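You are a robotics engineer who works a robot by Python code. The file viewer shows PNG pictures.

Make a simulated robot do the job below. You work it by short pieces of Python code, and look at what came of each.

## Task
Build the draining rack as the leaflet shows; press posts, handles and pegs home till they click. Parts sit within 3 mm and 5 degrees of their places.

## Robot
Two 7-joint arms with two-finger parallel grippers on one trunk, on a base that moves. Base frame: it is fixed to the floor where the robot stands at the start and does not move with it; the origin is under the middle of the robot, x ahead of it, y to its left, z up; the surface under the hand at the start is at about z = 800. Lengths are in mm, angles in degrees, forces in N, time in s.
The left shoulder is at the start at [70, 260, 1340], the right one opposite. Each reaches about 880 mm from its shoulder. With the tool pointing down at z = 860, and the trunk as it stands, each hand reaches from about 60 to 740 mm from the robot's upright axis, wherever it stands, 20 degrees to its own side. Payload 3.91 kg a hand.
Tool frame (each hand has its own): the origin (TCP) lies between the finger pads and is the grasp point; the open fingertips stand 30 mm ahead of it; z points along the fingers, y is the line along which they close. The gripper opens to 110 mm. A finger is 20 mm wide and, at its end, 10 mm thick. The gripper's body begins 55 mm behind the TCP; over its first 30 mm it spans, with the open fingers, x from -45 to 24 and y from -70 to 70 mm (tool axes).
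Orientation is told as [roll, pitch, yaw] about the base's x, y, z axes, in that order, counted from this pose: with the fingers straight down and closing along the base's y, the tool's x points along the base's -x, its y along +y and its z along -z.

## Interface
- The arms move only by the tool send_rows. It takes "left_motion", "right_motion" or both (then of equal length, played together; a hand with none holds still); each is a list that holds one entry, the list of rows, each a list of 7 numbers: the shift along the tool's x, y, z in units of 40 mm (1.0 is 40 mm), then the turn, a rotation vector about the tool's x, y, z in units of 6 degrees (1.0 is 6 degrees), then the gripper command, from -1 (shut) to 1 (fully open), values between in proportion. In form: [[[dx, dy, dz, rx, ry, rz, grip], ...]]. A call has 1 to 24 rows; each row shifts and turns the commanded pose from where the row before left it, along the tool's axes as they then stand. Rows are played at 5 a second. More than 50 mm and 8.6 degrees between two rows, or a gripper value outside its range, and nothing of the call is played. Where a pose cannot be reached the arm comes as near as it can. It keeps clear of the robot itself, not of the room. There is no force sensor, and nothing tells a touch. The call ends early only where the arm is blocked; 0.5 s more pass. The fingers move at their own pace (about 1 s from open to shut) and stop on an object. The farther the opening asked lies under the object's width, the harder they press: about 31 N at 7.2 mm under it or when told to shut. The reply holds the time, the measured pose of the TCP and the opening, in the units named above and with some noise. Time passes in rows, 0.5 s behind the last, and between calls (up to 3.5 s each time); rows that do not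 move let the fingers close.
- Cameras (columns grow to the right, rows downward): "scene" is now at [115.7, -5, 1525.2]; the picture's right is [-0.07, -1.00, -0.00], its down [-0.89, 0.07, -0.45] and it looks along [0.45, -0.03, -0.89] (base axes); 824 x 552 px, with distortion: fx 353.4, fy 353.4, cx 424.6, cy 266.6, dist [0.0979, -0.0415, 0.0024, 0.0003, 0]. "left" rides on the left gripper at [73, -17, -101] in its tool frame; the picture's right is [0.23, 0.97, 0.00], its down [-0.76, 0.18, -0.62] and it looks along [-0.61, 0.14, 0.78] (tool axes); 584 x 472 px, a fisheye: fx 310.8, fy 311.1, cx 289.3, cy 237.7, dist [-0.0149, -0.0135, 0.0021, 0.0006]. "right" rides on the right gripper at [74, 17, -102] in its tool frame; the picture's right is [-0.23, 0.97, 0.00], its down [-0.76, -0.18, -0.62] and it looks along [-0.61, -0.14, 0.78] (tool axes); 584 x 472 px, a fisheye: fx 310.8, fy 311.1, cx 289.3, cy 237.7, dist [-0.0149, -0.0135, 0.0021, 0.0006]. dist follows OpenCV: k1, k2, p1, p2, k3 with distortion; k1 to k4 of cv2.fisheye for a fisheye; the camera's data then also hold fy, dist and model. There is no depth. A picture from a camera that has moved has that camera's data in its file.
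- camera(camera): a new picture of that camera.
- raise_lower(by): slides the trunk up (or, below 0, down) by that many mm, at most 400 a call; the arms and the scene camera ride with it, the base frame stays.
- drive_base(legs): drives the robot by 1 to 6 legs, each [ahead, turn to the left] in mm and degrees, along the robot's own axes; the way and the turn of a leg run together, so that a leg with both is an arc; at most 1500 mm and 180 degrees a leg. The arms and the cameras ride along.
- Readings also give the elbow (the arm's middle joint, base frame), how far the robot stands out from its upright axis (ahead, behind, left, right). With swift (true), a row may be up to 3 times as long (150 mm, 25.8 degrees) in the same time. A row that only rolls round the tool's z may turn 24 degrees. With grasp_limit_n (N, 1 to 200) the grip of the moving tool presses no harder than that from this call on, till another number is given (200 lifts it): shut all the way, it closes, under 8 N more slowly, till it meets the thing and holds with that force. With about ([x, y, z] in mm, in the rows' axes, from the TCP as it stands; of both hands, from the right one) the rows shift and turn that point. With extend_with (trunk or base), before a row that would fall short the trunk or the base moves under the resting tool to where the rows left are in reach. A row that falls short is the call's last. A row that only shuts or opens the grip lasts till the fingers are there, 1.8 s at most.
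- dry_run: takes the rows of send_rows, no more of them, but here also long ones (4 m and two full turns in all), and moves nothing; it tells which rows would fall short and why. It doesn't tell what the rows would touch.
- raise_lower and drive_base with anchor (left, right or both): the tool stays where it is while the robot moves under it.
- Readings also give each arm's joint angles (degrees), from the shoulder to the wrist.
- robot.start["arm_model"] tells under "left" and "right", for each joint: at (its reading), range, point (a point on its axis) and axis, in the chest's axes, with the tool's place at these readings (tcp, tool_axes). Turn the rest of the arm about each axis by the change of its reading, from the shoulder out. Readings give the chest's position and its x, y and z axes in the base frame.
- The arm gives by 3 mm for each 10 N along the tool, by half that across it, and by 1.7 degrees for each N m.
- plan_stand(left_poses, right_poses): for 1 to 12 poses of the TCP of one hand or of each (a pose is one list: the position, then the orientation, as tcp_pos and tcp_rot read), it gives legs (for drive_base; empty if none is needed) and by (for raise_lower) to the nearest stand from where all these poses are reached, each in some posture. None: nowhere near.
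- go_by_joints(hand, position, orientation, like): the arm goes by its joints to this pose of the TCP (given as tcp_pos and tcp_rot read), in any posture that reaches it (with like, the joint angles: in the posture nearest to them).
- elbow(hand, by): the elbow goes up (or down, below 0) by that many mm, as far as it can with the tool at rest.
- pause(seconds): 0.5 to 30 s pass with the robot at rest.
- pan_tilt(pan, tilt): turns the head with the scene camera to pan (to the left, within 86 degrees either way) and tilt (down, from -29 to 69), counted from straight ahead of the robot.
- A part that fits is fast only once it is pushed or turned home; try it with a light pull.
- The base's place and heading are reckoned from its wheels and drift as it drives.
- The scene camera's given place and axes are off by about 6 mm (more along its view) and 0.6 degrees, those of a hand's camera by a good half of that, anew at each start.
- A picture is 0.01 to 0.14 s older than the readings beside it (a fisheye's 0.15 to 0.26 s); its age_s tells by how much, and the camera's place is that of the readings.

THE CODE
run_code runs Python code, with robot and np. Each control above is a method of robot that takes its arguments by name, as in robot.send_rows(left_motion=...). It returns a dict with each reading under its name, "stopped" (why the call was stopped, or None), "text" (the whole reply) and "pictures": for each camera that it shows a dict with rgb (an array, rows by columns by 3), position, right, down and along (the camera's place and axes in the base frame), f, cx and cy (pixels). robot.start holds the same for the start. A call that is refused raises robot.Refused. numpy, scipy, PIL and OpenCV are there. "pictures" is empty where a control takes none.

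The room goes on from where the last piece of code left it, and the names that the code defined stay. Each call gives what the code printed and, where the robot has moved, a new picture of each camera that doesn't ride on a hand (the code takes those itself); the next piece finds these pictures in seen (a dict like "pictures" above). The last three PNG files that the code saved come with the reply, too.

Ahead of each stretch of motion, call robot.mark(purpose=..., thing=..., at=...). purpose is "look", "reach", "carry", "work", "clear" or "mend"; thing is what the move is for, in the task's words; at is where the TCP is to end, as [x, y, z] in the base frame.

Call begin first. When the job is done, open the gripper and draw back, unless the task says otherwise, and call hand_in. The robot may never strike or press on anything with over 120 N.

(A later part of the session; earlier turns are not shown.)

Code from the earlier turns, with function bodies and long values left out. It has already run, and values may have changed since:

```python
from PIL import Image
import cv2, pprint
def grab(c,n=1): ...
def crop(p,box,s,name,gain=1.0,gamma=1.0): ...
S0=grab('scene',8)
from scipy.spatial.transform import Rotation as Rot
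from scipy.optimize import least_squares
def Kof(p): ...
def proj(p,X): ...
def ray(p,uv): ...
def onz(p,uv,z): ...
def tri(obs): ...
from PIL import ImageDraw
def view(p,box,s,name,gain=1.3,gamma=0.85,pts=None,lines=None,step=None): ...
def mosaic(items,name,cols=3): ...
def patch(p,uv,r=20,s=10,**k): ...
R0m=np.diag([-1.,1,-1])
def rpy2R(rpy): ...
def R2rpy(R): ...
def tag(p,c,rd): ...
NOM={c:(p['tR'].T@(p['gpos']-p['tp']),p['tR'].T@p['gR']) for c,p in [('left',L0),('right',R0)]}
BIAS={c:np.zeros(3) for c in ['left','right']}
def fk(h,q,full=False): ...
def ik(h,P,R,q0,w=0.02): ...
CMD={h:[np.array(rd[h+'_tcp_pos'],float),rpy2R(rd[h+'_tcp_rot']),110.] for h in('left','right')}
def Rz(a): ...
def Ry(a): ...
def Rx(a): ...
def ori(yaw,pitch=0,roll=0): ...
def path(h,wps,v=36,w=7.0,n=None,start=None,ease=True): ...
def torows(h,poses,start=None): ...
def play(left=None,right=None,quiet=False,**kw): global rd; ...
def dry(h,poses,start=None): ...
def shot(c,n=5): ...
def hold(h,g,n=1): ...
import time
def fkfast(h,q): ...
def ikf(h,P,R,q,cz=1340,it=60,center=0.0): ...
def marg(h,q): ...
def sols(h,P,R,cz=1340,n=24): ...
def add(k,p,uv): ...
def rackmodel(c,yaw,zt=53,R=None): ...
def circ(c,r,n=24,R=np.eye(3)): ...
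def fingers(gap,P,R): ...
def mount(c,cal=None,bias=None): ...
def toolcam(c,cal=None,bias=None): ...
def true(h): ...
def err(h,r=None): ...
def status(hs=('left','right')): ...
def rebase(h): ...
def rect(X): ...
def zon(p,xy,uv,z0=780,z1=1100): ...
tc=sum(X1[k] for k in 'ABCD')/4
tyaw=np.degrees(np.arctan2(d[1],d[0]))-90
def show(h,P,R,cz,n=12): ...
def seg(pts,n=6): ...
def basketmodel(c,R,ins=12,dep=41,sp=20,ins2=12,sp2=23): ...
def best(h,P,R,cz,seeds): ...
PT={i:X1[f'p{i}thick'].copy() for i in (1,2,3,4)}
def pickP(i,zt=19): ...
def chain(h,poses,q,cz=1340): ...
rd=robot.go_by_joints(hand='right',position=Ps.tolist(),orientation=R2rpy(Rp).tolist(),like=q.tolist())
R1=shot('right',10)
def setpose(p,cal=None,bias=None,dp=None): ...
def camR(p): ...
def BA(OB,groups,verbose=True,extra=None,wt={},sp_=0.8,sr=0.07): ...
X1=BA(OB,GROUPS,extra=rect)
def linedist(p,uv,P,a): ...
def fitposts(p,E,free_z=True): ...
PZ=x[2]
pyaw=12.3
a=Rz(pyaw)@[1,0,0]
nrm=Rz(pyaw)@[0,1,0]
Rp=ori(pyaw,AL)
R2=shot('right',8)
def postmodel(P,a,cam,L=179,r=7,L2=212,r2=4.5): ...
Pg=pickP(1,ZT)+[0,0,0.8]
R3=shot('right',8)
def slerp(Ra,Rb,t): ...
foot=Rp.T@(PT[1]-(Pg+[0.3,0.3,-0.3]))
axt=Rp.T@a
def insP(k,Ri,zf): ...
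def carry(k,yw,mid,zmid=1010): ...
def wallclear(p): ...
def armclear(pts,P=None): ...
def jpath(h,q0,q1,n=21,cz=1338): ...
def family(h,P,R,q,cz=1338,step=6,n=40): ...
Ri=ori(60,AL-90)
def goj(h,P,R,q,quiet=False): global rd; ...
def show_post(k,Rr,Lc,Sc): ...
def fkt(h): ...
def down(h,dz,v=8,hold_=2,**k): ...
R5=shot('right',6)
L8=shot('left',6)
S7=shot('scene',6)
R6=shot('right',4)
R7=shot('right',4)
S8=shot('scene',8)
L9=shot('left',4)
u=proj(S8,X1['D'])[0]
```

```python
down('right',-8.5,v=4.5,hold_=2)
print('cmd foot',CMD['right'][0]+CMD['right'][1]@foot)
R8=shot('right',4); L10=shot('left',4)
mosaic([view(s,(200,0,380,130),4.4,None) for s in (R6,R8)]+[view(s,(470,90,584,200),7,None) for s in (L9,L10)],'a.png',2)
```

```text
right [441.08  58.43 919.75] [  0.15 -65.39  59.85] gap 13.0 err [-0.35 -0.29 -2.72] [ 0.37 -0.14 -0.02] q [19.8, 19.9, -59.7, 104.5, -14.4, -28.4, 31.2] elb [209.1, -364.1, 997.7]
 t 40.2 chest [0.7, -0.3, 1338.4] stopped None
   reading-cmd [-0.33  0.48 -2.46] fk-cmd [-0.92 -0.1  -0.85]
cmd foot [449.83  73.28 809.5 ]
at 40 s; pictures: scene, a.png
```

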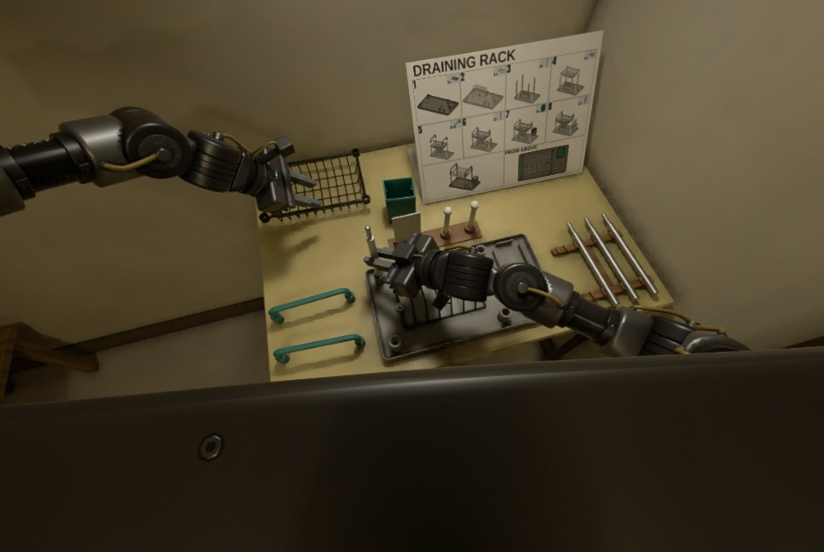

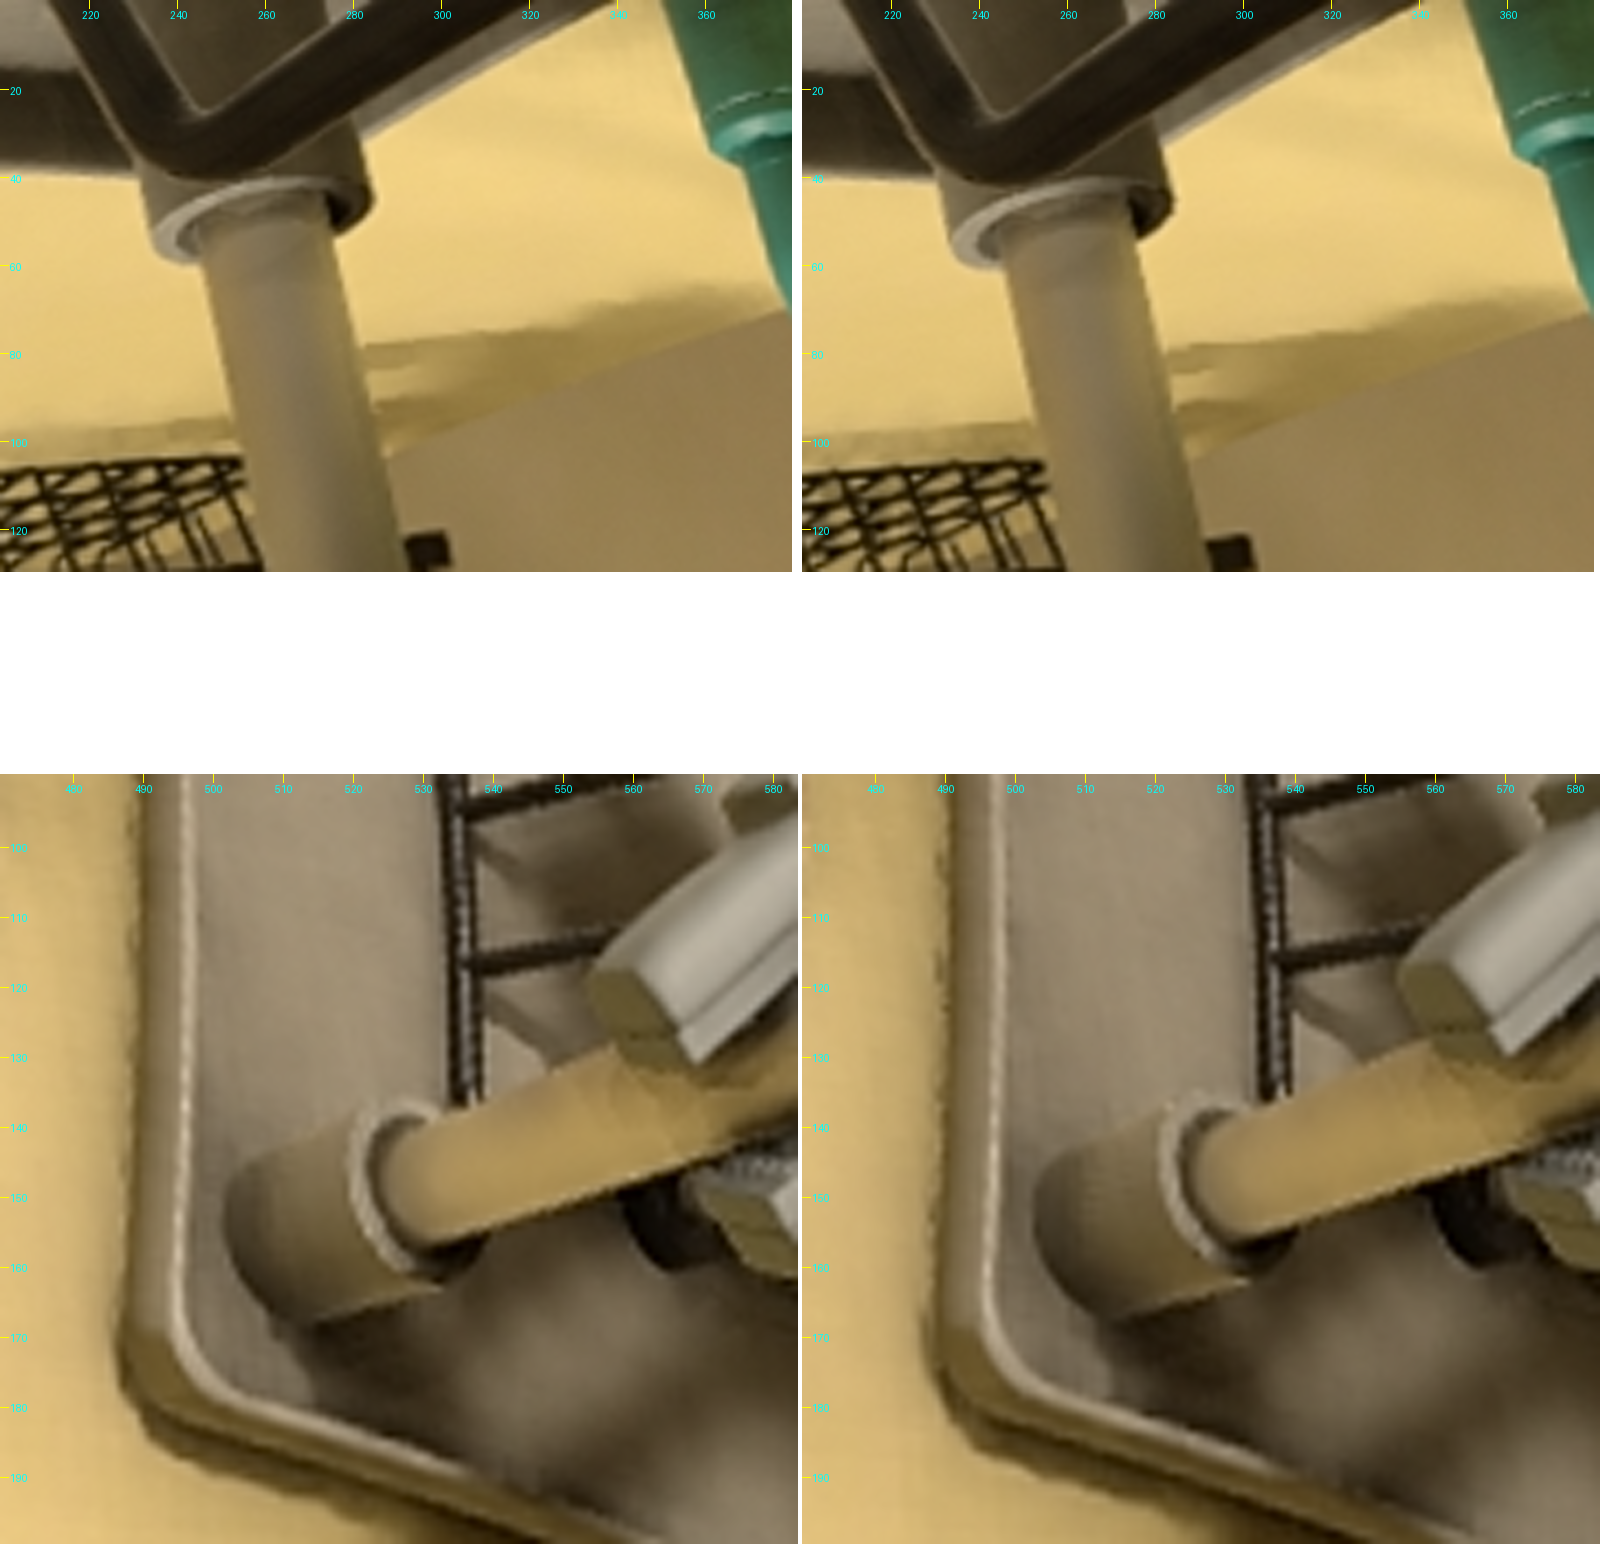

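```python
for AL_ in (10,15,20,25):
    for i,roll in ((2,0),(3,0),(4,0),(4,10)):
        Rq=Rz(pyaw)@Rx(-roll)@Ry(AL_)@R0m; Pq=PT[i]+a*105-Rq[:,2]*18
        out=[]
        for seed in ([75,26,-124,60,-69,16,115],[20,15,0,80,5,-110,-20]):
            for dz in (0,70):
                fam=family('right',Pq+[0,0,dz],Rq,seed)
                if fam:
                    sc_=[min(marg('right',q)*3,armclear(p)) for q,p in fam]; j=int(np.argmax(sc_)); q,p=fam[j]
                    out.append(f'{q.round(0).astype(int).tolist()} m{marg("right",q):.0f} c{armclear(p):.0f}')
                else: out.append('-')
        print(AL_,i,roll,' | '.join(out))
```

```text
10 2 0 [85, 35, -140, 84, -44, 7, 128] m7 c24 | [96, 38, -143, 94, -48, 8, 131] m4 c10 | [14, 8, 12, 87, 0, -112, -26] m3 c102 | -
10 3 0 [85, 38, -142, 78, -43, 11, 122] m5 c14 | [96, 40, -145, 88, -47, 12, 125] m2 c-1 | [17, 10, 16, 82, -1, -110, -30] m5 c59 | -
10 4 0 [84, 39, -144, 71, -42, 16, 116] m3 c7 | [94, 43, -143, 81, -50, 14, 117] m4 c-13 | [24, 20, -5, 67, 58, -110, -75] m5 c15 | -
10 4 10 [84, 37, -142, 75, -48, 4, 122] m5 c17 | [95, 40, -145, 86, -53, 4, 125] m2 c2 | [16, 16, 9, 80, -1, -104, -24] m11 c50 | -
15 2 0 [81, 34, -133, 77, -54, 11, 123] m14 c32 | [93, 36, -139, 88, -54, 13, 129] m8 c20 | [17, 9, 9, 83, 0, -114, -24] m1 c102 | -
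15 3 0 [81, 36, -135, 71, -53, 14, 117] m12 c24 | [93, 38, -142, 83, -54, 16, 122] m5 c10 | [19, 12, 13, 77, -1, -112, -28] m3 c59 | -
15 4 0 [82, 36, -142, 65, -49, 21, 113] m5 c15 | [93, 39, -144, 76, -53, 20, 115] m3 c3 | [23, 18, 2, 69, 30, -110, -53] m5 c15 | -
15 4 10 [80, 35, -135, 68, -57, 7, 117] m12 c27 | [92, 38, -141, 80, -59, 9, 122] m6 c12 | [19, 18, 6, 76, -2, -107, -22] m8 c50 | -
20 2 0 [79, 31, -131, 70, -60, 15, 119] m16 c48 | [90, 34, -136, 82, -60, 18, 125] m11 c32 | - | -
20 3 0 [78, 32, -133, 63, -59, 19, 113] m14 c42 | [91, 35, -139, 76, -60, 21, 118] m8 c24 | [22, 13, 10, 73, -2, -114, -26] m1 c59 | -
20 4 0 [79, 32, -140, 56, -55, 26, 108] m7 c15 | [89, 37, -138, 68, -62, 23, 109] m9 c15 | [25, 17, 10, 66, 2, -111, -32] m4 c15 | -
20 4 10 [76, 32, -129, 58, -66, 10, 110] m18 c44 | [89, 35, -139, 73, -65, 14, 118] m8 c26 | [22, 18, 3, 71, -2, -109, -20] m6 c49 | -
25 2 0 [76, 27, -129, 61, -67, 20, 114] m17 c70 | [86, 32, -130, 74, -70, 21, 119] m14 c44 | - | -
25 3 0 [74, 28, -129, 52, -69, 23, 104] m15 c59 | [86, 33, -134, 68, -69, 24, 112] m13 c39 | - | -
25 4 0 [75, 26, -141, 44, -63, 33, 102] m6 c15 | [87, 32, -142, 61, -66, 30, 106] m5 c15 | [42, 16, -19, 30, 77, -109, -95] m6 c15 | -
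25 4 10 [74, 27, -132, 48, -69, 17, 106] m15 c48 | [85, 32, -134, 64, -73, 16, 112] m11 c41 | [25, 19, -2, 65, 2, -111, -22] m4 c48 | -
at 40 s; pictures: none, as the robot has not moved
```

```python
def segd(p0,p1,q0,q1,n=12):
    A=np.linspace(p0,p1,n); d=q1-q0; t=np.clip((A-q0)@d/(d@d),0,1); return np.linalg.norm(A-(q0+t[:,None]*d),axis=1).min()
def handcaps(P,R,pts,gap=30):
    T=lambda v:P+R@np.array(v,float); g=gap/2+8
    return [(T([0,-g,25]),T([0,-g,-50]),13),(T([0,g,25]),T([0,g,-50]),13),(T([0,-45,-80]),T([0,45,-80]),32),(T([-28,0,-85]),T([-28,0,-110]),25),(T([0,0,-100]),pts[5],45),(T([75,17,-105]),T([50,10,-125]),28),(pts[5],pts[4],58),(pts[4],pts[3],62)]
def obst(standing):
    o=[(np.r_[X1[k][:2],806],np.r_[X1[k][:2],1018],7) for k in standing]
    o+=[(np.r_[X1[k][:2],806],np.r_[X1[k][:2],828],12) for k in 'ABCD' if k not in standing]
    o+=[(np.array([554,-84,810.]),np.array([554,-84,908.]),9),(np.array([568,-143,810.]),np.array([568,-143,908.]),9),(np.array([550,-24,908.]),np.array([538,36,908.]),6)]
    for dx in(-28,0,28): o.append((np.r_[tc[:2],854]+Rz(tyaw)@[dx,-65,0],np.r_[tc[:2],854]+Rz(tyaw)@[dx,65,0],5))
    return o
def pathclear(J,standing,held=True,gap=14):
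    ob=obst(standing); cw=min(armclear(j[2]) for j in J); co=1e9
    for P,R,pts,q in J:
        caps=handcaps(P,R,pts,gap)+([(P+R@foot,P+R@(foot+axt*212),7)] if held else [])
        for c in caps:
            co=min(co,min(c[0][2],c[1][2])-c[2]-812 if c[2]>20 else 1e9)
            for o in ob: co=min(co,segd(c[0],c[1],o[0],o[1],8)-c[2]-o[2])
    return cw,co
def pickpose(i,roll=0,zt=18):
    Rq=Rz(pyaw)@Rx(-roll)@Ry(25)@R0m; return PT[i]+a*105-Rq[:,2]*zt,Rq
t=time.time()
for i,k,st in ((2,'A','D'),(2,'C','D'),(2,'B','D')):
    Pq,Rq=pickpose(i); q0,e,p0=ikf('right',Pq+[0,0,70],Rq,[86,32,-130,74,-70,21,119])
    for yw in (15,30,45,60,75):
        Ri_=ori(yw,-65); res=[]
        for q,p in family('right',insP(k,Ri_,876),Ri_,[10,25,-40,120,-10,-30,25],step=10):
            if marg('right',q)<3: continue
            J=jpath('right',q0,q,13); res.append((min(armclear(j[2]) for j in J),q,p))
        if res:
            c,q,p=max(res,key=lambda r:r[0]); print(i,k,yw,q.round(0),p[3].round(0),'m',round(marg('right',q)),np.round(pathclear(jpath('right',q0,q,13),st)))
print(time.time()-t)
```

```text
2 A 15 [-15.  -4. -80. 124.  77. -22. -42.] [ -24. -203.  975.] m 7 [ 45. -39.]
2 A 30 [ -2.   6. -90. 131.  79. -36. -38.] [  59. -272.  959.] m 5 [ 45. -23.]
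2 A 45 [  18.   17. -105.  134.   74.  -46.  -20.] [ 177. -341.  983.] m 10 [ 45. -29.]
2 A 60 [  53.   16. -140.  134.   73.  -46.   14.] [ 351. -343. 1097.] m 7 [ 45. -15.]
2 A 75 [  67.   21. -141.  131.   42.  -35.   41.] [ 392. -377. 1176.] m 6 [ 45. -16.]
2 C 15 [  9.  31. -56. 127.  40. -52.  11.] [ 137. -435. 1008.] m 17 [45. -9.]
2 C 30 [  1.  32. -27. 125. -15. -42.  37.] [ 103. -448. 1010.] m 19 [ 45. -15.]
2 C 45 [  3.  28. -10. 120. -48. -28.  43.] [ 117. -432. 1003.] m 24 [ 45. -16.]
2 C 60 [ 10.  28.  -7. 112. -64. -14.  41.] [ 157. -436. 1014.] m 20 [ 45. -14.]
2 C 75 [ 19.  26.  -5.  99. -81.  -4.  32.] [ 208. -426. 1026.] m 3 [45. -8.]
2 B 45 [-26.  29.   4. 139. -45. -23.  38.] [ -45. -448. 1029.] m 5 [45. -6.]
2 B 60 [-16.  27.  13. 133. -70. -10.  41.] [   6. -439. 1009.] m 11 [45. -5.]
2 B 75 [ -7.  35.   5. 126. -75.   2.  38.] [  63. -478. 1028.] m 9 [29. -2.]
2.643199920654297
at 40 s; pictures: none, as the robot has not moved
```

```python
def bestfam(h,P,R,seed,cz):
    fam=family(h,P,R,seed,cz=cz,step=8)
    if not fam: return None,'-'
    sc_=[min(marg(h,q)*4,armclear(p)) for q,p in fam]; q,p=fam[int(np.argmax(sc_))]
    return q,f'{q.round(0).astype(int).tolist()} m{marg(h,q):.0f} c{armclear(p):.0f}'
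for cz in (1380,1400,1420):
    for i,roll in ((2,0),(3,0),(4,10)):
        Pq,Rq=pickpose(i,roll); print(cz,i,[bestfam('right',Pq+[0,0,dz],Rq,[25,15,0,65,5,-108,-20],cz)[1] for dz in (0,40)])
    for k,yw in (('A',60),('A',75),('C',45),('B',45),('B',60)):
        Ri_=ori(yw,-65); print('    ',k,yw,[bestfam('right',insP(k,Ri_,zf),Ri_,[10,25,-40,120,-10,-30,25],cz)[1] for zf in (802,880)])
```

```text
1380 2 ['[22, 10, 4, 65, -3, -111, -19] m4 c102', '-']
1380 3 ['[38, 11, -11, 32, 72, -100, -87] m12 c59', '-']
1380 4 ['[41, 10, -4, 26, 71, -84, -85] m13 c48', '[25, 19, -2, 65, 2, -111, -22] m4 c48']
     A 60 ['[-20, 8, -27, 113, -31, -28, -2] m31 c234', '[-23, -3, -14, 127, -53, -41, 8] m17 c290']
     A 75 ['[-9, 14, -29, 110, -47, -23, 9] m34 c182', '[-7, 11, -24, 124, -60, -33, 26] m20 c193']
     C 45 ['[-4, 15, -3, 100, -46, -18, 16] m38 c151', '[-1, 18, -1, 114, -53, -26, 32] m30 c128']
     B 45 ['[-27, 12, 11, 116, -54, -13, 11] m28 c141', '[-24, 9, 21, 132, -69, -20, 29] m12 c133']
     B 60 ['[-19, 27, 1, 111, -55, -4, 15] m29 c94', '[-19, 28, 8, 126, -63, -9, 32] m18 c88']
1400 2 ['[65, -1, 123, 44, 62, 26, -151] m21 c81', '[22, 11, 3, 69, 0, -115, -21] m0 c102']
1400 3 ['[43, 7, 5, 20, 68, -82, -88] m16 c59', '[25, 14, 4, 63, 2, -112, -27] m3 c59']
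1400 4 ['[44, 8, 7, 16, 65, -71, -81] m14 c48', '[70, 24, -133, 41, -68, 19, 104] m14 c48']
     A 60 ['[-16, 14, -37, 109, -21, -23, 0] m35 c194', '[40, 25, -122, 124, 47, -38, 22] m20 c93']
     A 75 ['[-7, 16, -34, 106, -41, -20, 8] m38 c166', '[-9, 11, -24, 120, -58, -31, 21] m24 c196']
     C 45 ['[-4, 15, -3, 96, -45, -16, 12] m38 c155', '[-2, 17, -2, 110, -51, -24, 27] m33 c135']
     B 45 ['[-27, 15, 7, 112, -48, -11, 9] m32 c142', '[-26, 11, 17, 128, -62, -18, 23] m16 c135']
     B 60 ['[-19, 26, 0, 107, -55, -3, 12] m29 c95', '[-19, 27, 7, 122, -62, -8, 27] m22 c91']
1420 2 ['[34, 6, -6, 33, 63, -93, -76] m21 c102', '[22, 10, 4, 65, -3, -111, -19] m4 c102']
1420 3 ['[43, 7, 8, 17, 58, -78, -79] m15 c59', '[38, 11, -11, 32, 72, -100, -87] m12 c59']
1420 4 ['[43, 9, 4, 16, 53, -73, -69] m14 c48', '[41, 10, -4, 26, 71, -84, -85] m13 c48']
     A 60 ['[-13, 16, -42, 105, -16, -19, 1] m39 c178', '[-22, 4, -23, 120, -38, -34, 2] m24 c256']
     A 75 ['[-7, 16, -35, 102, -40, -17, 5] m39 c170', '[-10, 11, -24, 117, -56, -29, 16] m27 c198']
     C 45 ['[-3, 14, -4, 92, -44, -14, 9] m37 c159', '[-3, 17, -2, 107, -49, -22, 23] m35 c141']
     B 45 ['[-26, 18, 2, 108, -42, -7, 7] m36 c144', '[-26, 10, 16, 124, -61, -17, 18] m20 c137']
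     B 60 ['[-18, 25, -1, 102, -54, -2, 8] m30 c96', '[-19, 25, 6, 118, -62, -7, 22] m22 c92']
at 40 s; pictures: none, as the robot has not moved
```

```python
def release_back(h='right',back=48,up=14,gap=34,ease=2.7):
    P,R,_=CMD[h]; P=P-[0,0,ease]; hd=R[:,2].copy(); hd[2]=0; hd/=np.linalg.norm(hd)
    pl=[[P,R,0],[P,R,gap]]; pl+=path(h,[(P-hd*back+[0,0,up],R,gap)],start=pl[-1],v=24); return pl
pl=release_back()
robot.mark(purpose='clear',thing='post',at=pl[-1][0].tolist())
play(right=pl)
Pq,Rq=pickpose(2)
robot.mark(purpose='reach',thing='post',at=Pq.tolist())
z0=rd['chest position'][2]
rd=robot.raise_lower(by=76)
for h in CMD: CMD[h][0]=CMD[h][0]+[0,0,76]
status(); print(fkt('right')-CMD['right'][0],fkt('left')-CMD['left'][0],rd['trunk travel left (down, up)'])
pl=path('right',[((425,-250,960),slerp(CMD['right'][1],Rq,.65),30),(Pq+[0,0,38],Rq,28),(Pq,Rq,28)]); dry('right',pl)
```

```text
right [416.54  18.81 933.43] [ -0.37 -64.93  60.29] gap 33.6 err [-0.88  1.65 -0.33] [-0.14 -0.1  -0.05] q [17.2, 26.5, -58.4, 112.9, -15.3, -29.9, 33.0] elb [188.0, -405.0, 1011.3]
 t 42.4 chest [0.3, -0.2, 1338.5] stopped None
left [ 602.27  210.81 1011.23] [-19.47  31.28  89.91] gap 34.5 err [ 2.33  3.54 -0.29] [ 0.2  -0.01  0.1 ] q [71.4, 41.9, -98.2, 88.6, -33.1, -4.5, -135.1] elb [353.1, 490.7, 1313.5]
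right [ 416.98   18.08 1008.81] [ -0.28 -64.88  60.26] gap 33.6 err [-0.44  0.93 -0.96] [-0.16 -0.04  0.  ] q [17.5, 26.7, -59.0, 112.8, -14.9, -29.7, 33.2] elb [189.6, -408.3, 1087.4]
 t 43.9 chest [1.4, 1.0, 1413.9] stopped None
[-0.88  1.17 -0.52] [-0.12  1.72 -1.14] [-924.0, 16.0]
every row is in reach
at 44 s; pictures: scene
```

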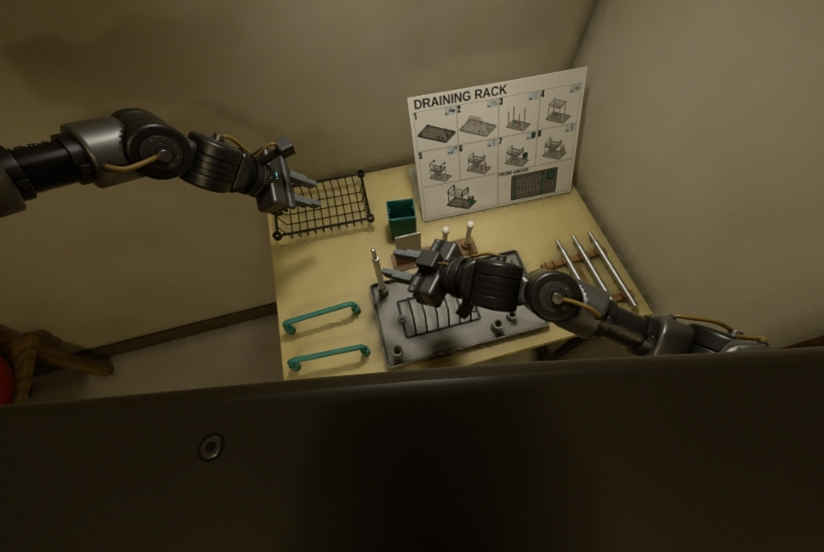

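```python
def emu(h,poses,q,cz,center=0):
    out=[]
    for P,R,g in poses:
        q,e,pts=ikf(h,P,R,q,cz,it=20,center=center); out.append((P,R,pts,q,e))
    return out
sv=list(CMD['right']); CMD['right']=[Pg.copy(),Rp.copy(),0]
import io,contextlib
with contextlib.redirect_stdout(io.StringIO()): pl0,_,_=carry('D',60,(445,-190))
CMD['right']=sv
for c in (0,3):
    for j in emu('right',pl0[:11],[76.6,25.7,-127.4,67.3,-67.1,17.6,120.7],1338,c)[7:]: print(c,j[0],j[3].round(0),j[2][3].round(0))
CZ=1414; qR=np.array(rd['right_joint angles'])
for j in emu('right',pl,qR,CZ)[::2]: print(j[0],j[3].round(0),j[2][3].round(0),round(j[4],1),round(armclear(j[2])))
for dz in (0,38):
    for q,p in family('right',Pq+[0,0,dz],Rq,[25,15,0,65,5,-108,-20],cz=CZ,step=12): print(dz,q.round(0),round(marg('right',q)),p[3].round(0),round(armclear(p)),'cam-j5',round(np.linalg.norm(Pq+[0,0,dz]+Rq@[78,18,-110]-p[4])))
```

```text
0 [ 446.4  -239.42  999.75] [  92.   47. -113.  121.  -55.  -10.  129.] [ 350. -516. 1337.]
0 [ 445.57 -211.25 1007.9 ] [  91.   47. -111.  125.  -50.  -16.  127.] [ 351. -515. 1330.]
0 [ 444.84 -183.27 1009.99] [  88.   46. -110.  127.  -45.  -22.  123.] [ 352. -513. 1317.]
0 [ 444.16 -149.08 1009.84] [  85.   44. -109.  128.  -40.  -28.  119.] [ 361. -501. 1301.]
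3 [ 446.4  -239.42  999.75] [  90.   47. -110.  121.  -57.  -10.  129.] [ 348. -518. 1329.]
3 [ 445.57 -211.25 1007.9 ] [  88.   47. -108.  125.  -53.  -16.  127.] [ 348. -518. 1320.]
3 [ 444.84 -183.27 1009.99] [  85.   47. -105.  127.  -48.  -22.  122.] [ 348. -516. 1305.]
3 [ 444.16 -149.08 1009.84] [  81.   45. -104.  128.  -44.  -28.  119.] [ 356. -505. 1286.]
[ 417.44    5.94 1009.65] [ 18.  28. -59. 114. -17. -32.  37.] [ 194. -416. 1091.] 0.0 72
[ 417.83  -44.48 1006.38] [ 23.  34. -58. 119. -30. -39.  57.] [ 214. -449. 1118.] 0.0 35
[ 418.9  -100.39  998.18] [ 31.  38. -59. 121. -49. -41.  82.] [ 245. -474. 1154.] 0.0 10
[ 420.63 -156.2   986.14] [ 38.  41. -61. 118. -65. -37. 101.] [ 270. -488. 1186.] 0.0 5
[ 423.01 -211.92  971.27] [ 44.  42. -63. 113. -76. -30. 111.] [ 285. -495. 1208.] 0.0 8
[ 427.42 -269.39  953.88] [ 48.  43. -65. 102. -84. -24. 114.] [ 298. -496. 1223.] 0.0 9
[ 443.81 -332.17  929.32] [ 54.  42. -75.  85. -84. -16. 109.] [ 319. -492. 1246.] 0.0 10
[ 462.1  -384.72  891.96] [ 59.  34. -86.  57. -84.  -9.  98.] [ 357. -444. 1247.] 0.0 48
[ 465.22 -392.84  843.82] [ 58.  18. -97.  21. -80.   1.  83.] [ 381. -347. 1215.] 0.0 99
0 [ 53.   5.  41.   2.  74. -44. -96.] 0 [ 383. -312. 1207.] 102 cam-j5 163
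0 [ 51.   3.  35.   8.  76. -50. -97.] 6 [ 377. -299. 1194.] 102 cam-j5 160
0 [ 48.   2.  28.  12.  76. -58. -96.] 8 [ 369. -289. 1182.] 102 cam-j5 155
0 [ 46.   2.  20.  16.  76. -66. -95.] 8 [ 360. -284. 1171.] 102 cam-j5 149
0 [ 43.   2.  12.  19.  75. -74. -93.] 9 [ 350. -282. 1159.] 102 cam-j5 142
0 [ 40.   3.   5.  23.  74. -81. -90.] 10 [ 338. -283. 1147.] 102 cam-j5 134
0 [ 38.   4.  -1.  27.  71. -88. -86.] 13 [ 326. -287. 1135.] 102 cam-j5 125
0 [ 35.   6.  -7.  32.  68. -94. -80.] 16 [ 312. -294. 1124.] 102 cam-j5 115
0 [ 33.   7. -10.  37.  62. -98. -74.] 17 [ 298. -303. 1114.] 102 cam-j5 105
0 [  30.    9.  -11.   42.   56. -101.  -67.] 14 [ 285. -311. 1106.] 102 cam-j5 96
0 [  28.   10.  -11.   47.   48. -102.  -59.] 13 [ 274. -318. 1099.] 102 cam-j5 88
0 [  27.   10.   -9.   50.   39. -103.  -52.] 12 [ 265. -322. 1094.] 102 cam-j5 81
0 [  25.   11.   -7.   53.   31. -104.  -45.] 11 [ 258. -326. 1091.] 102 cam-j5 75
0 [  24.   11.   -4.   54.   22. -104.  -37.] 11 [ 252. -328. 1088.] 102 cam-j5 70
0 [  24.   11.   -2.   56.   13. -104.  -30.] 11 [ 249. -329. 1086.] 102 cam-j5 66
0 [  24.   10.    1.   56.    3. -104.  -23.] 11 [ 247. -330. 1086.] 102 cam-j5 63
0 [  24.   10.    4.   56.   -6. -104.  -16.] 11 [ 247. -330. 1086.] 102 cam-j5 62
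0 [  24.   10.    7.   55.  -15. -104.   -9.] 11 [ 249. -331. 1087.] 102 cam-j5 62
0 [  25.   10.   10.   54.  -24. -104.   -2.] 11 [ 253. -333. 1090.] 99 cam-j5 64
0 [  26.   11.   12.   52.  -33. -104.    5.] 11 [ 258. -336. 1093.] 89 cam-j5 67
0 [  27.   11.   13.   49.  -42. -103.   13.] 12 [ 265. -339. 1098.] 80 cam-j5 72
0 [  29.   12.   14.   45.  -50. -102.   20.] 13 [ 274. -345. 1105.] 70 cam-j5 78
0 [  31.   13.   13.   41.  -58. -100.   28.] 15 [ 284. -352. 1114.] 61 cam-j5 86
0 [ 33.  14.  11.  36. -64. -97.  35.] 18 [ 295. -360. 1125.] 53 cam-j5 95
0 [ 36.  16.   6.  31. -69. -93.  41.] 15 [ 307. -368. 1138.] 46 cam-j5 104
0 [ 38.  17.  -0.  26. -72. -87.  45.] 12 [ 319. -374. 1151.] 42 cam-j5 114
0 [ 41.  19.  -8.  22. -74. -80.  49.] 10 [ 330. -376. 1163.] 39 cam-j5 123
0 [ 44.  19. -16.  19. -75. -73.  52.] 9 [ 341. -376. 1174.] 39 cam-j5 132
0 [ 46.  19. -24.  15. -76. -66.  54.] 8 [ 351. -372. 1185.] 40 cam-j5 140
0 [ 49.  19. -32.  12. -76. -58.  55.] 8 [ 361. -366. 1194.] 43 cam-j5 147
0 [ 51.  18. -40.   8. -76. -51.  56.] 6 [ 370. -356. 1203.] 48 cam-j5 152
0 [ 53.  16. -47.   3. -74. -44.  55.] 1 [ 380. -342. 1211.] 53 cam-j5 156
38 [  28.   15.  -22.   55.   57. -115.  -63.] 0 [ 268. -345. 1101.] 102 cam-j5 80
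38 [  26.   14.  -18.   58.   48. -114.  -56.] 1 [ 259. -345. 1096.] 102 cam-j5 74
38 [  25.   14.  -14.   61.   40. -113.  -50.] 2 [ 252. -345. 1092.] 102 cam-j5 69
38 [  24.   13.  -10.   63.   31. -113.  -43.] 2 [ 246. -343. 1088.] 102 cam-j5 64
38 [  23.   13.   -6.   64.   22. -112.  -37.] 3 [ 242. -340. 1085.] 102 cam-j5 60
38 [  22.   12.   -2.   65.   13. -112.  -30.] 3 [ 239. -337. 1083.] 102 cam-j5 56
38 [  22.   11.    2.   66.    3. -112.  -24.] 3 [ 238. -334. 1082.] 102 cam-j5 53
38 [  22.   10.    6.   65.   -6. -112.  -17.] 3 [ 239. -330. 1081.] 102 cam-j5 52
38 [  23.    9.    9.   65.  -15. -112.  -11.] 3 [ 241. -327. 1082.] 102 cam-j5 52
38 [  23.    9.   13.   64.  -24. -112.   -4.] 3 [ 245. -324. 1083.] 101 cam-j5 53
38 [  24.    8.   17.   62.  -33. -113.    3.] 2 [ 250. -322. 1086.] 93 cam-j5 55
38 [  25.    8.   20.   60.  -42. -113.    9.] 2 [ 257. -321. 1089.] 85 cam-j5 58
38 [  27.    7.   23.   57.  -51. -114.   16.] 1 [ 265. -321. 1094.] 77 cam-j5 62
at 44 s; pictures: none, as the robot has not moved
```

```python
def segs(A0,A1,B0,B1,n=7):
    A=A0[:,None]+(A1-A0)[:,None]*np.linspace(0,1,n)[None,:,None]; d=B1-B0
    rel=A[:,:,None]-B0; t=np.clip((rel*d).sum(-1)/np.maximum((d*d).sum(-1),1e-9),0,1)
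    return np.linalg.norm(rel-t[...,None]*d,axis=-1).min(1)
def obsclear(J,ob,heldcaps=None,gap=30):
    caps=[]
    for j in J: caps+=handcaps(j[0],j[1],j[2],gap)+([(j[0]+j[1]@c[0],j[0]+j[1]@c[1],c[2]) for c in heldcaps] if heldcaps else [])
    A0,A1,ra=[np.array([c[i] for c in caps]) for i in range(3)]; B0,B1,rb=[np.array([c[i] for c in ob]) for i in range(3)]
    D=segs(A0,A1,B0,B1)-ra[:,None]-rb[None]
    return D.min(1).reshape(len(J),-1).min(1)
def camj5(j): return np.linalg.norm(j[0]+j[1]@[78,18,-110]-j[2][4])
def optpath(h,pre,post,x0,q0,ob,held=None,gap=30,cz=None,iters=260,want=45,wo=20,start=None,skip=(0,0),seed=0,sig=None,endcost=None):
    cz=cz or CZ; start=start or CMD[h]; Ra=pre[-1][1] if pre else start[1]; Rb_=post[0][1]; g=post[0][2]; rg=np.random.default_rng(seed)
    def mk(x):
        w=list(pre)
        for v in x.reshape(-1,7): w.append((v[:3],Rot.from_rotvec(np.radians(v[4:7])).as_matrix()@slerp(Ra,Rb_,float(np.clip(v[3]/100,0,1))),g))
        return path(h,w+list(post),start=start,v=36,w=7.5)
    def ev(x):
        pl=mk(x); J=emu(h,pl,q0,cz); cw=min(armclear(j[2]) for j in J) if h=='right' else 99; oc=obsclear(J,ob,held,gap); oc=oc[skip[0]:len(oc)-skip[1]].min()
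        m=min(marg(h,j[3]) for j in J); e=max(j[4] for j in J); cj=min(camj5(j) for j in J)
        dq=np.abs(np.diff([q0]+[j[3] for j in J],axis=0)).max()
        L=sum(np.linalg.norm(pl[i+1][0]-pl[i][0])/36+np.degrees(np.linalg.norm(cv2.Rodrigues(pl[i][1].T@pl[i+1][1])[0]))/7.5*0.7 for i in range(len(pl)-1))
        c=L+1.0*max(0,want-cw)+2*max(0,wo-oc)+1.5*max(0,8-m)+3*e+0.4*max(0,95-cj)+0.7*max(0,dq-13)+(endcost(J[-1]) if endcost else 0)
        return c,dict(n=len(pl),wall=round(cw),obs=round(oc),marg=round(m),e=round(e,1),cj=round(cj),dq=round(dq),qend=J[-1][3].round(0)),pl,J
    x=np.array(x0,float).ravel(); b=ev(x); S=np.tile([30,30,20,10,8,8,10],len(x)//7)
    for it in range(iters):
        y=x+S*rg.normal(size=len(x))*(rg.random(len(x))<0.4)*(1 if it<iters*0.6 else 0.4); c=ev(y)
        if c[0]<b[0]: x,b=y,c
    print(round(b[0],1),b[1],x.reshape(-1,7).round(0).tolist()); return b[2],b[3],x
def obst(standing,lying=()):
    o=[(np.r_[X1[k][:2],806],np.r_[X1[k][:2],1018],7) for k in standing]
    o+=[(np.r_[X1[k][:2],806],np.r_[X1[k][:2],825],11) for k in 'ABCD' if k not in standing]
    o+=[(np.array([554,-84,810.]),np.array([554,-84,908.]),9),(np.array([568,-143,810.]),np.array([568,-143,908.]),9),(np.array([550,-24,908.]),np.array([538,36,908.]),6)]
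    for dx in(-28,0,28): o.append((np.r_[tc[:2],854]+Rz(tyaw)@[dx,-65,0],np.r_[tc[:2],854]+Rz(tyaw)@[dx,65,0],5))
    for t in np.linspace(0,1,7): o.append((np.array([650,-40,800])+t*np.array([125,25,265]),np.array([722,-447,800])+t*np.array([135,27,265]),12))
    return o
t=time.time()
pl2,J2,x2=optpath('right',[],[(Pq+[0,0,38],Rq,28)],[[470,-170,990,40,0,0,0],[480,-340,930,85,0,0,0]],qR,obst('D'),skip=(1,0))
print(time.time()-t)
for j in J2[::2]: print(j[0].round(0),R2rpy(j[1]).round(0),j[3].round(0),j[2][3].round(0),round(armclear(j[2])))
```

```text
33.2 {'n': 17, 'wall': 49, 'obs': 39, 'marg': 0, 'e': np.float64(0.0), 'cj': 158, 'dq': 13, 'qend': array([ 61.,  25., -98.,  38., -82.,  -0.,  93.])} [[470.0, -183.0, 959.0, 50.0, -9.0, 5.0, -2.0], [476.0, -306.0, 923.0, 81.0, -5.0, 6.0, -1.0]]
12.273934602737427
[ 421.    9. 1008.] [  2. -62.  57.] [ 19.  28. -59. 113. -17. -32.  37.] [ 197. -412. 1090.] 74
[437. -31. 999.] [  6. -51.  49.] [ 25.  30. -58. 115. -32. -40.  57.] [ 230. -429. 1115.] 54
[452. -79. 987.] [  8. -37.  42.] [ 34.  32. -58. 113. -53. -42.  82.] [ 272. -438. 1147.] 52
[ 463. -130.  974.] [  7. -24.  37.] [ 42.  32. -60. 107. -72. -39. 100.] [ 305. -438. 1175.] 65
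[ 470. -184.  959.] [  6. -10.  32.] [ 47.  32. -62.  99. -84. -33. 110.] [ 328. -435. 1197.] 63
[ 474. -243.  944.] [ 5.  3. 26.] [ 57.  33. -75.  87. -84. -21. 113.] [ 353. -442. 1239.] 52
[ 476. -305.  923.] [ 3. 15. 20.] [ 64.  31. -89.  70. -84.  -9. 110.] [ 376. -427. 1263.] 61
[ 471. -365.  890.] [ 1. 22. 15.] [ 62.  28. -94.  52. -83.  -4. 100.] [ 377. -413. 1251.] 75
[ 465. -393.  870.] [ 0. 25. 12.] [ 61.  25. -98.  38. -82.  -0.  93.] [ 380. -392. 1239.] 95
at 44 s; pictures: none, as the robot has not moved
```

```python
r=dry('right',pl2+path('right',[(Pq,Rq,28)],start=pl2[-1],v=16))
assert 'every row' in r['text']
play(right=pl2+[pl2[-1]]); print('fk-cmd',fkt('right')-CMD['right'][0],rd['stands out'])
def shotc(h,n=6):
    "picture whose pose is set from the commanded pose"
    p=shot(h,n); P,R=CMD[h][:2]; p['gR0'],p['gpos0']=p['gR'],p['gpos']; p['gR']=R@NOM[h][1]; p['gpos']=P+R@(NOM[h][0]+BIAS[h]); return setpose(p)
R9=shotc('right',8)
view(R9,(60,0,460,320),4,'a.png',lines=sum([postmodel(PT[i],a,R9) for i in (2,3,4)],[]),pts=proj(R9,[X1['rl1'],X1['rl2']]))
```

```text
every row is in reach
right [ 464.8  -393.5   869.82] [ 0.25 24.7  12.33] gap 28.8 err [-0.41 -0.66 -0.42] [ 0.28 -0.25 -0.07] q [66.8, 25.0, -117.1, 46.7, -72.7, 14.2, 102.9] elb [391.6, -394.5, 1260.0]
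 t 47.7 chest [-1.0, 0.8, 1414.1] stopped None
fk-cmd [-0.03  0.33  0.  ] [637.0, 284.0, 565.0, 472.0]
at 48 s; pictures: scene, a.png
```

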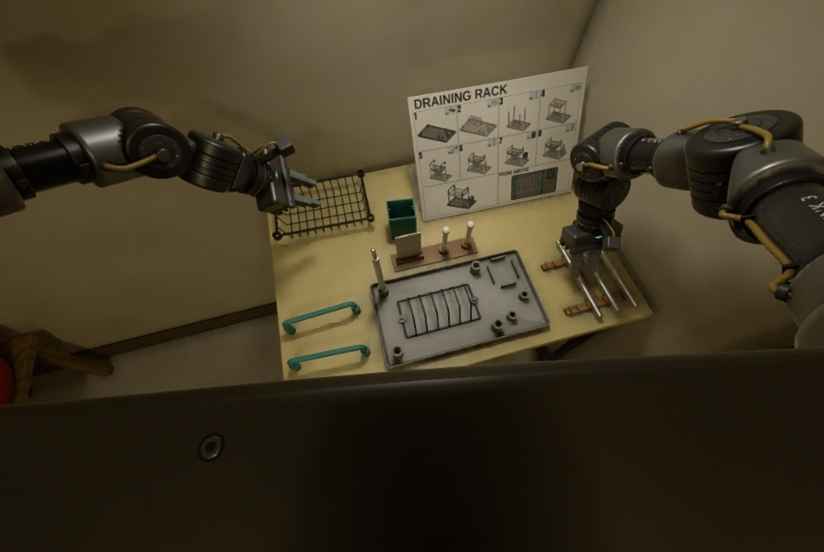

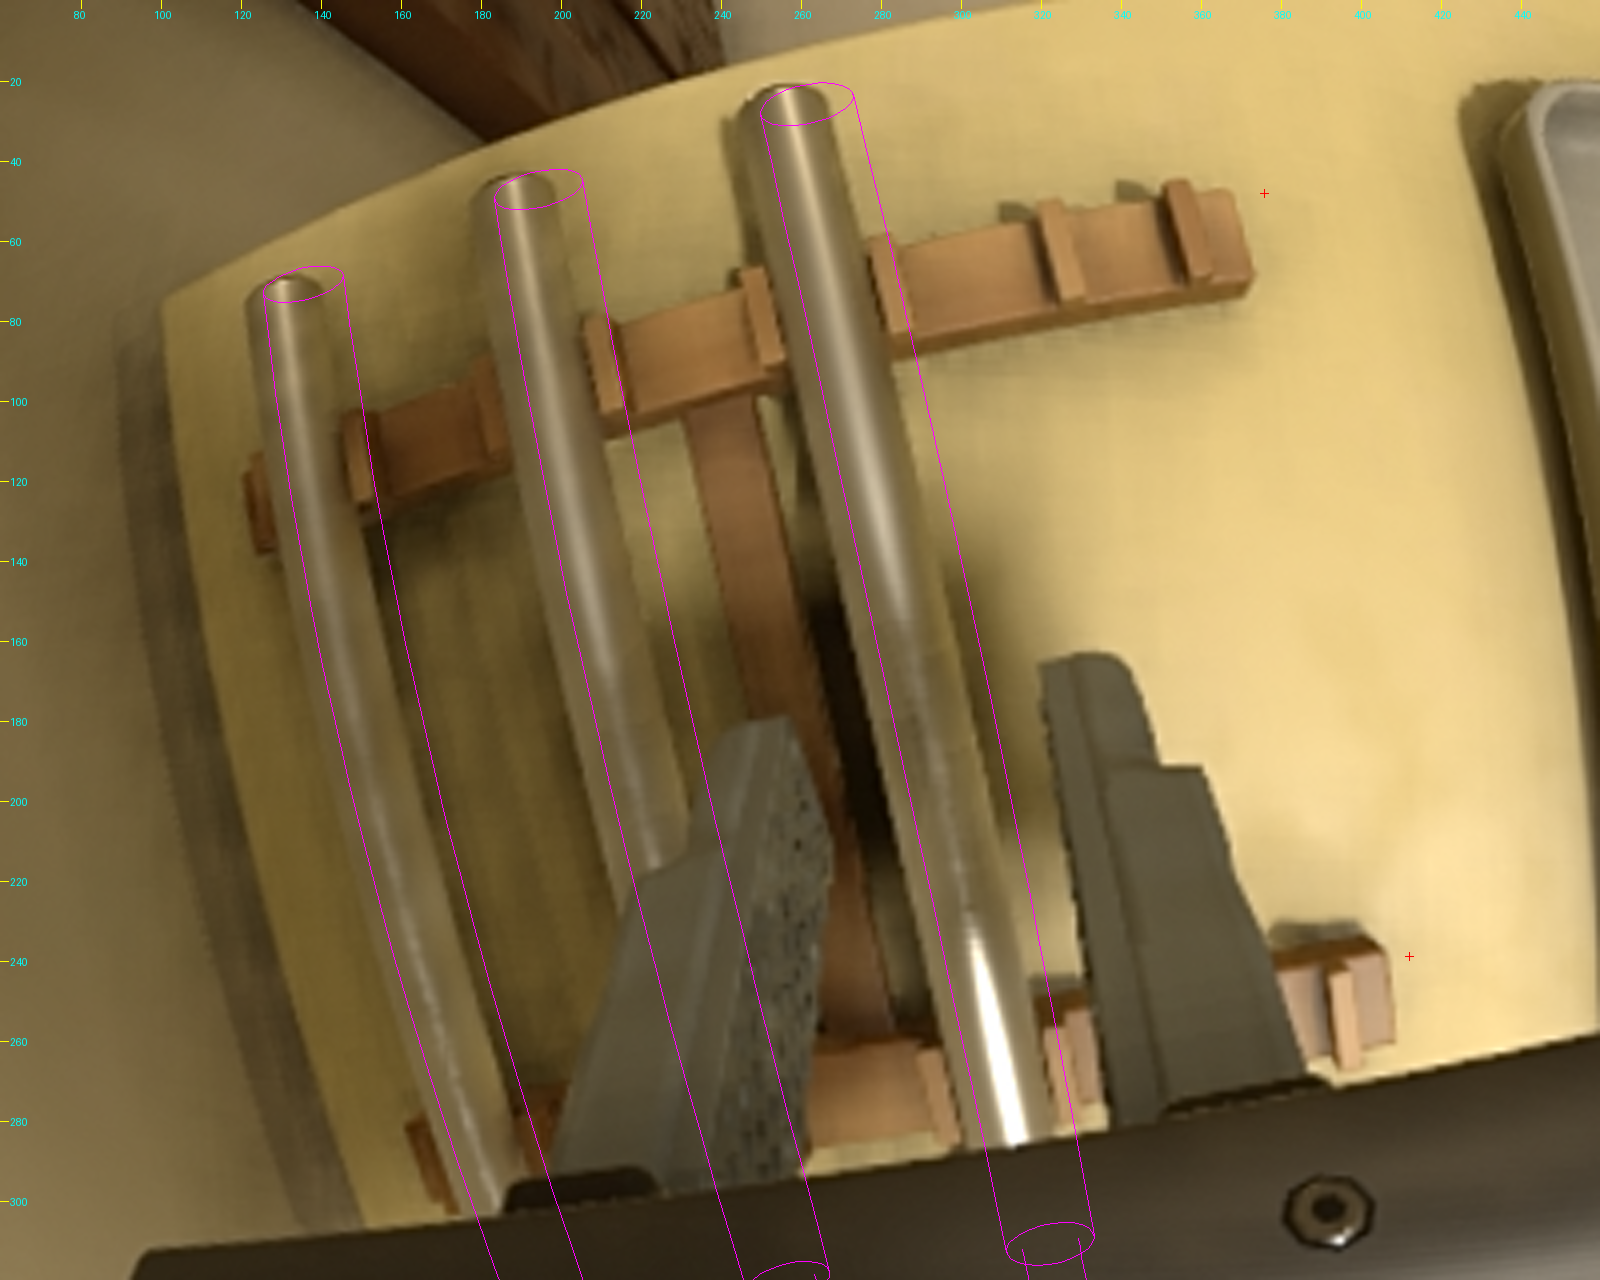

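```python
S9=shot('scene',8)
for nm,p,uv in [('R1',R1,(100.3,95)),('R2',R2,(65.5,96)),('R9',R9,(100.7,75))]: print(nm,'table corner',onz(p,uv,798))
for nm,p,uv in [('R1',R1,(307.3,76)),('R2',R2,(301.3,59.5)),('R3',R3,(297.7,35.3)),('R9',R9,(367.7,47))]: print(nm,'rail corner',onz(p,uv,809))
def rect_img(p,c,half,z,s=3,yaw=0):
    g=np.arange(-half[0],half[0],1/s); h=np.arange(-half[1],half[1],1/s); U,V=np.meshgrid(h,g)
    X=np.stack([-V,-U,0*U],-1).reshape(-1,3)@Rz(yaw).T+[c[0],c[1],z]; uv=proj(p,X).astype(np.float32)
    im=cv2.remap(p['rgb'].astype(np.float32),uv[:,0].reshape(U.shape),uv[:,1].reshape(U.shape),cv2.INTER_CUBIC)
    im=Image.fromarray((np.clip(im*1.3/255,0,1)**.85*255).astype(np.uint8)); d=ImageDraw.Draw(im)
    for k in range(0,im.width,int(20*s)):
        for l in range(0,im.height,int(20*s)): d.line([k-2,l,k+2,l],fill=(255,0,0)); d.line([k,l-2,k,l+2],fill=(255,0,0))
    return im
mosaic([rect_img(p,(400,-430),(80,130),809,3) for p in (S0,S9,R1,R9)],'a.png',2)
```

```text
R1 table corner [ 359.04 -546.61  798.  ]
R2 table corner [ 361.49 -546.23  798.  ]
R9 table corner [ 362.   -549.75  798.  ]
R1 rail corner [ 367.11 -349.03  809.  ]
R2 rail corner [ 367.05 -351.04  809.  ]
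R3 rail corner [ 367.16 -349.91  809.  ]
R9 rail corner [ 367.07 -353.98  809.  ]
at 48 s; pictures: a.png
```

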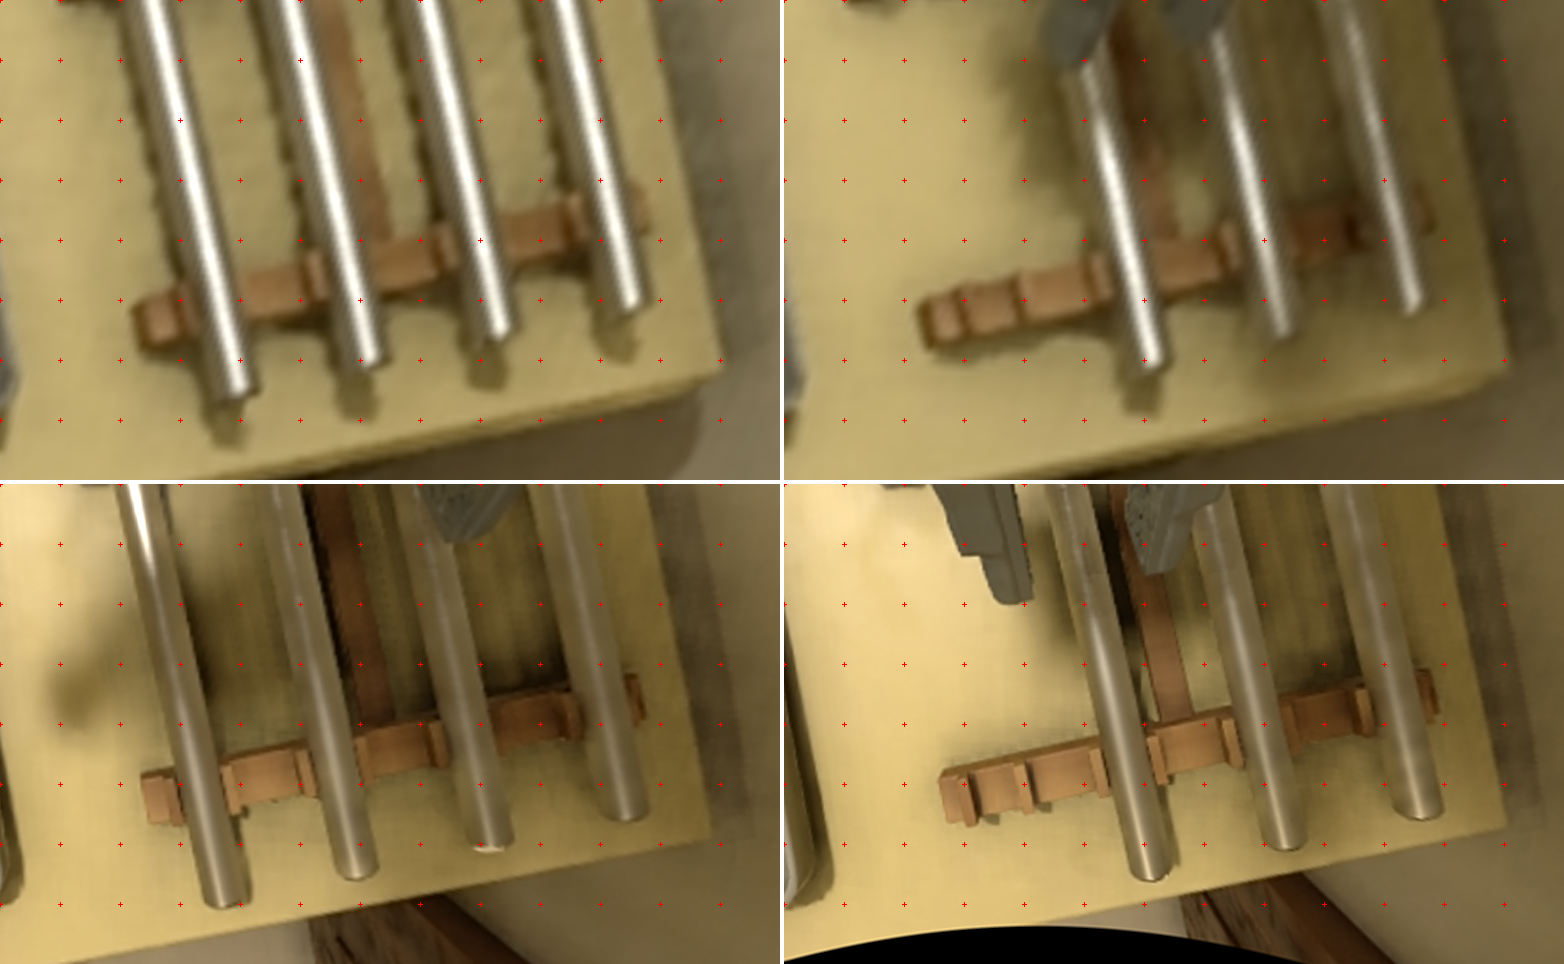

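```python
def fitpost(p,edges,end,i):
    def f(x):
        aa=Rz(x[0])@[1,0,0]; return np.abs(linedist(p,edges,PT[i]+nrm*x[1],aa))-7
    s=least_squares(f,[pyaw,-2]); Q=onz(p,end,PZ); da=(Q-PT[i])@a
    print('yaw',s.x[0],'side',s.x[1],'along',da,s.fun.round(1)); return PT[i]+nrm*s.x[1]+a*da,s.x[0]
F2,y2=fitpost(R9,[(244.7,28),(262.5,100),(279,170),(297,250),(267.5,24),(284.5,90),(303,180),(321.5,280)],(256,26),2)
def grasp_post(F,yw,roll=0,zt=20.5):
    global foot,axt
    aa=Rz(yw)@[1,0,0]; Rq=Rz(yw)@Rx(-roll)@Ry(25)@R0m; Pq=F+aa*105-Rq[:,2]*zt
    foot=Rq.T@(F-Pq); axt=Rq.T@aa; print(Pq,foot,axt); return Pq,Rq
Pq,Rq=grasp_post(F2,y2)
# height of the cradle's middle bar, from two views
print('bar',tri([(R9,(248.5,98.5)),(R1,(213.3,119.5))]),tri([(R9,(230.5,102.5)),(R2,(172,124))]))
```

```text
yaw 12.474889325347277 side -2.600030761696568 along -0.8697806965468489 [ 0.3 -0.7 -1.2 -1.5 -0.6  0.  -0.7 -1.8]
[ 465.88 -395.    834.51] [95.16 -0.   64.87] [-0.91 -0.   -0.42]
bar (array([ 394.46, -432.52,  776.81]), [array([0.3, 0.4]), array([-0.2, -0.3])]) (array([ 399.51, -441.8 ,  789.64]), [array([0.3, 0.9]), array([-0.3, -0.9])])
at 48 s; pictures: none, as the robot has not moved
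```

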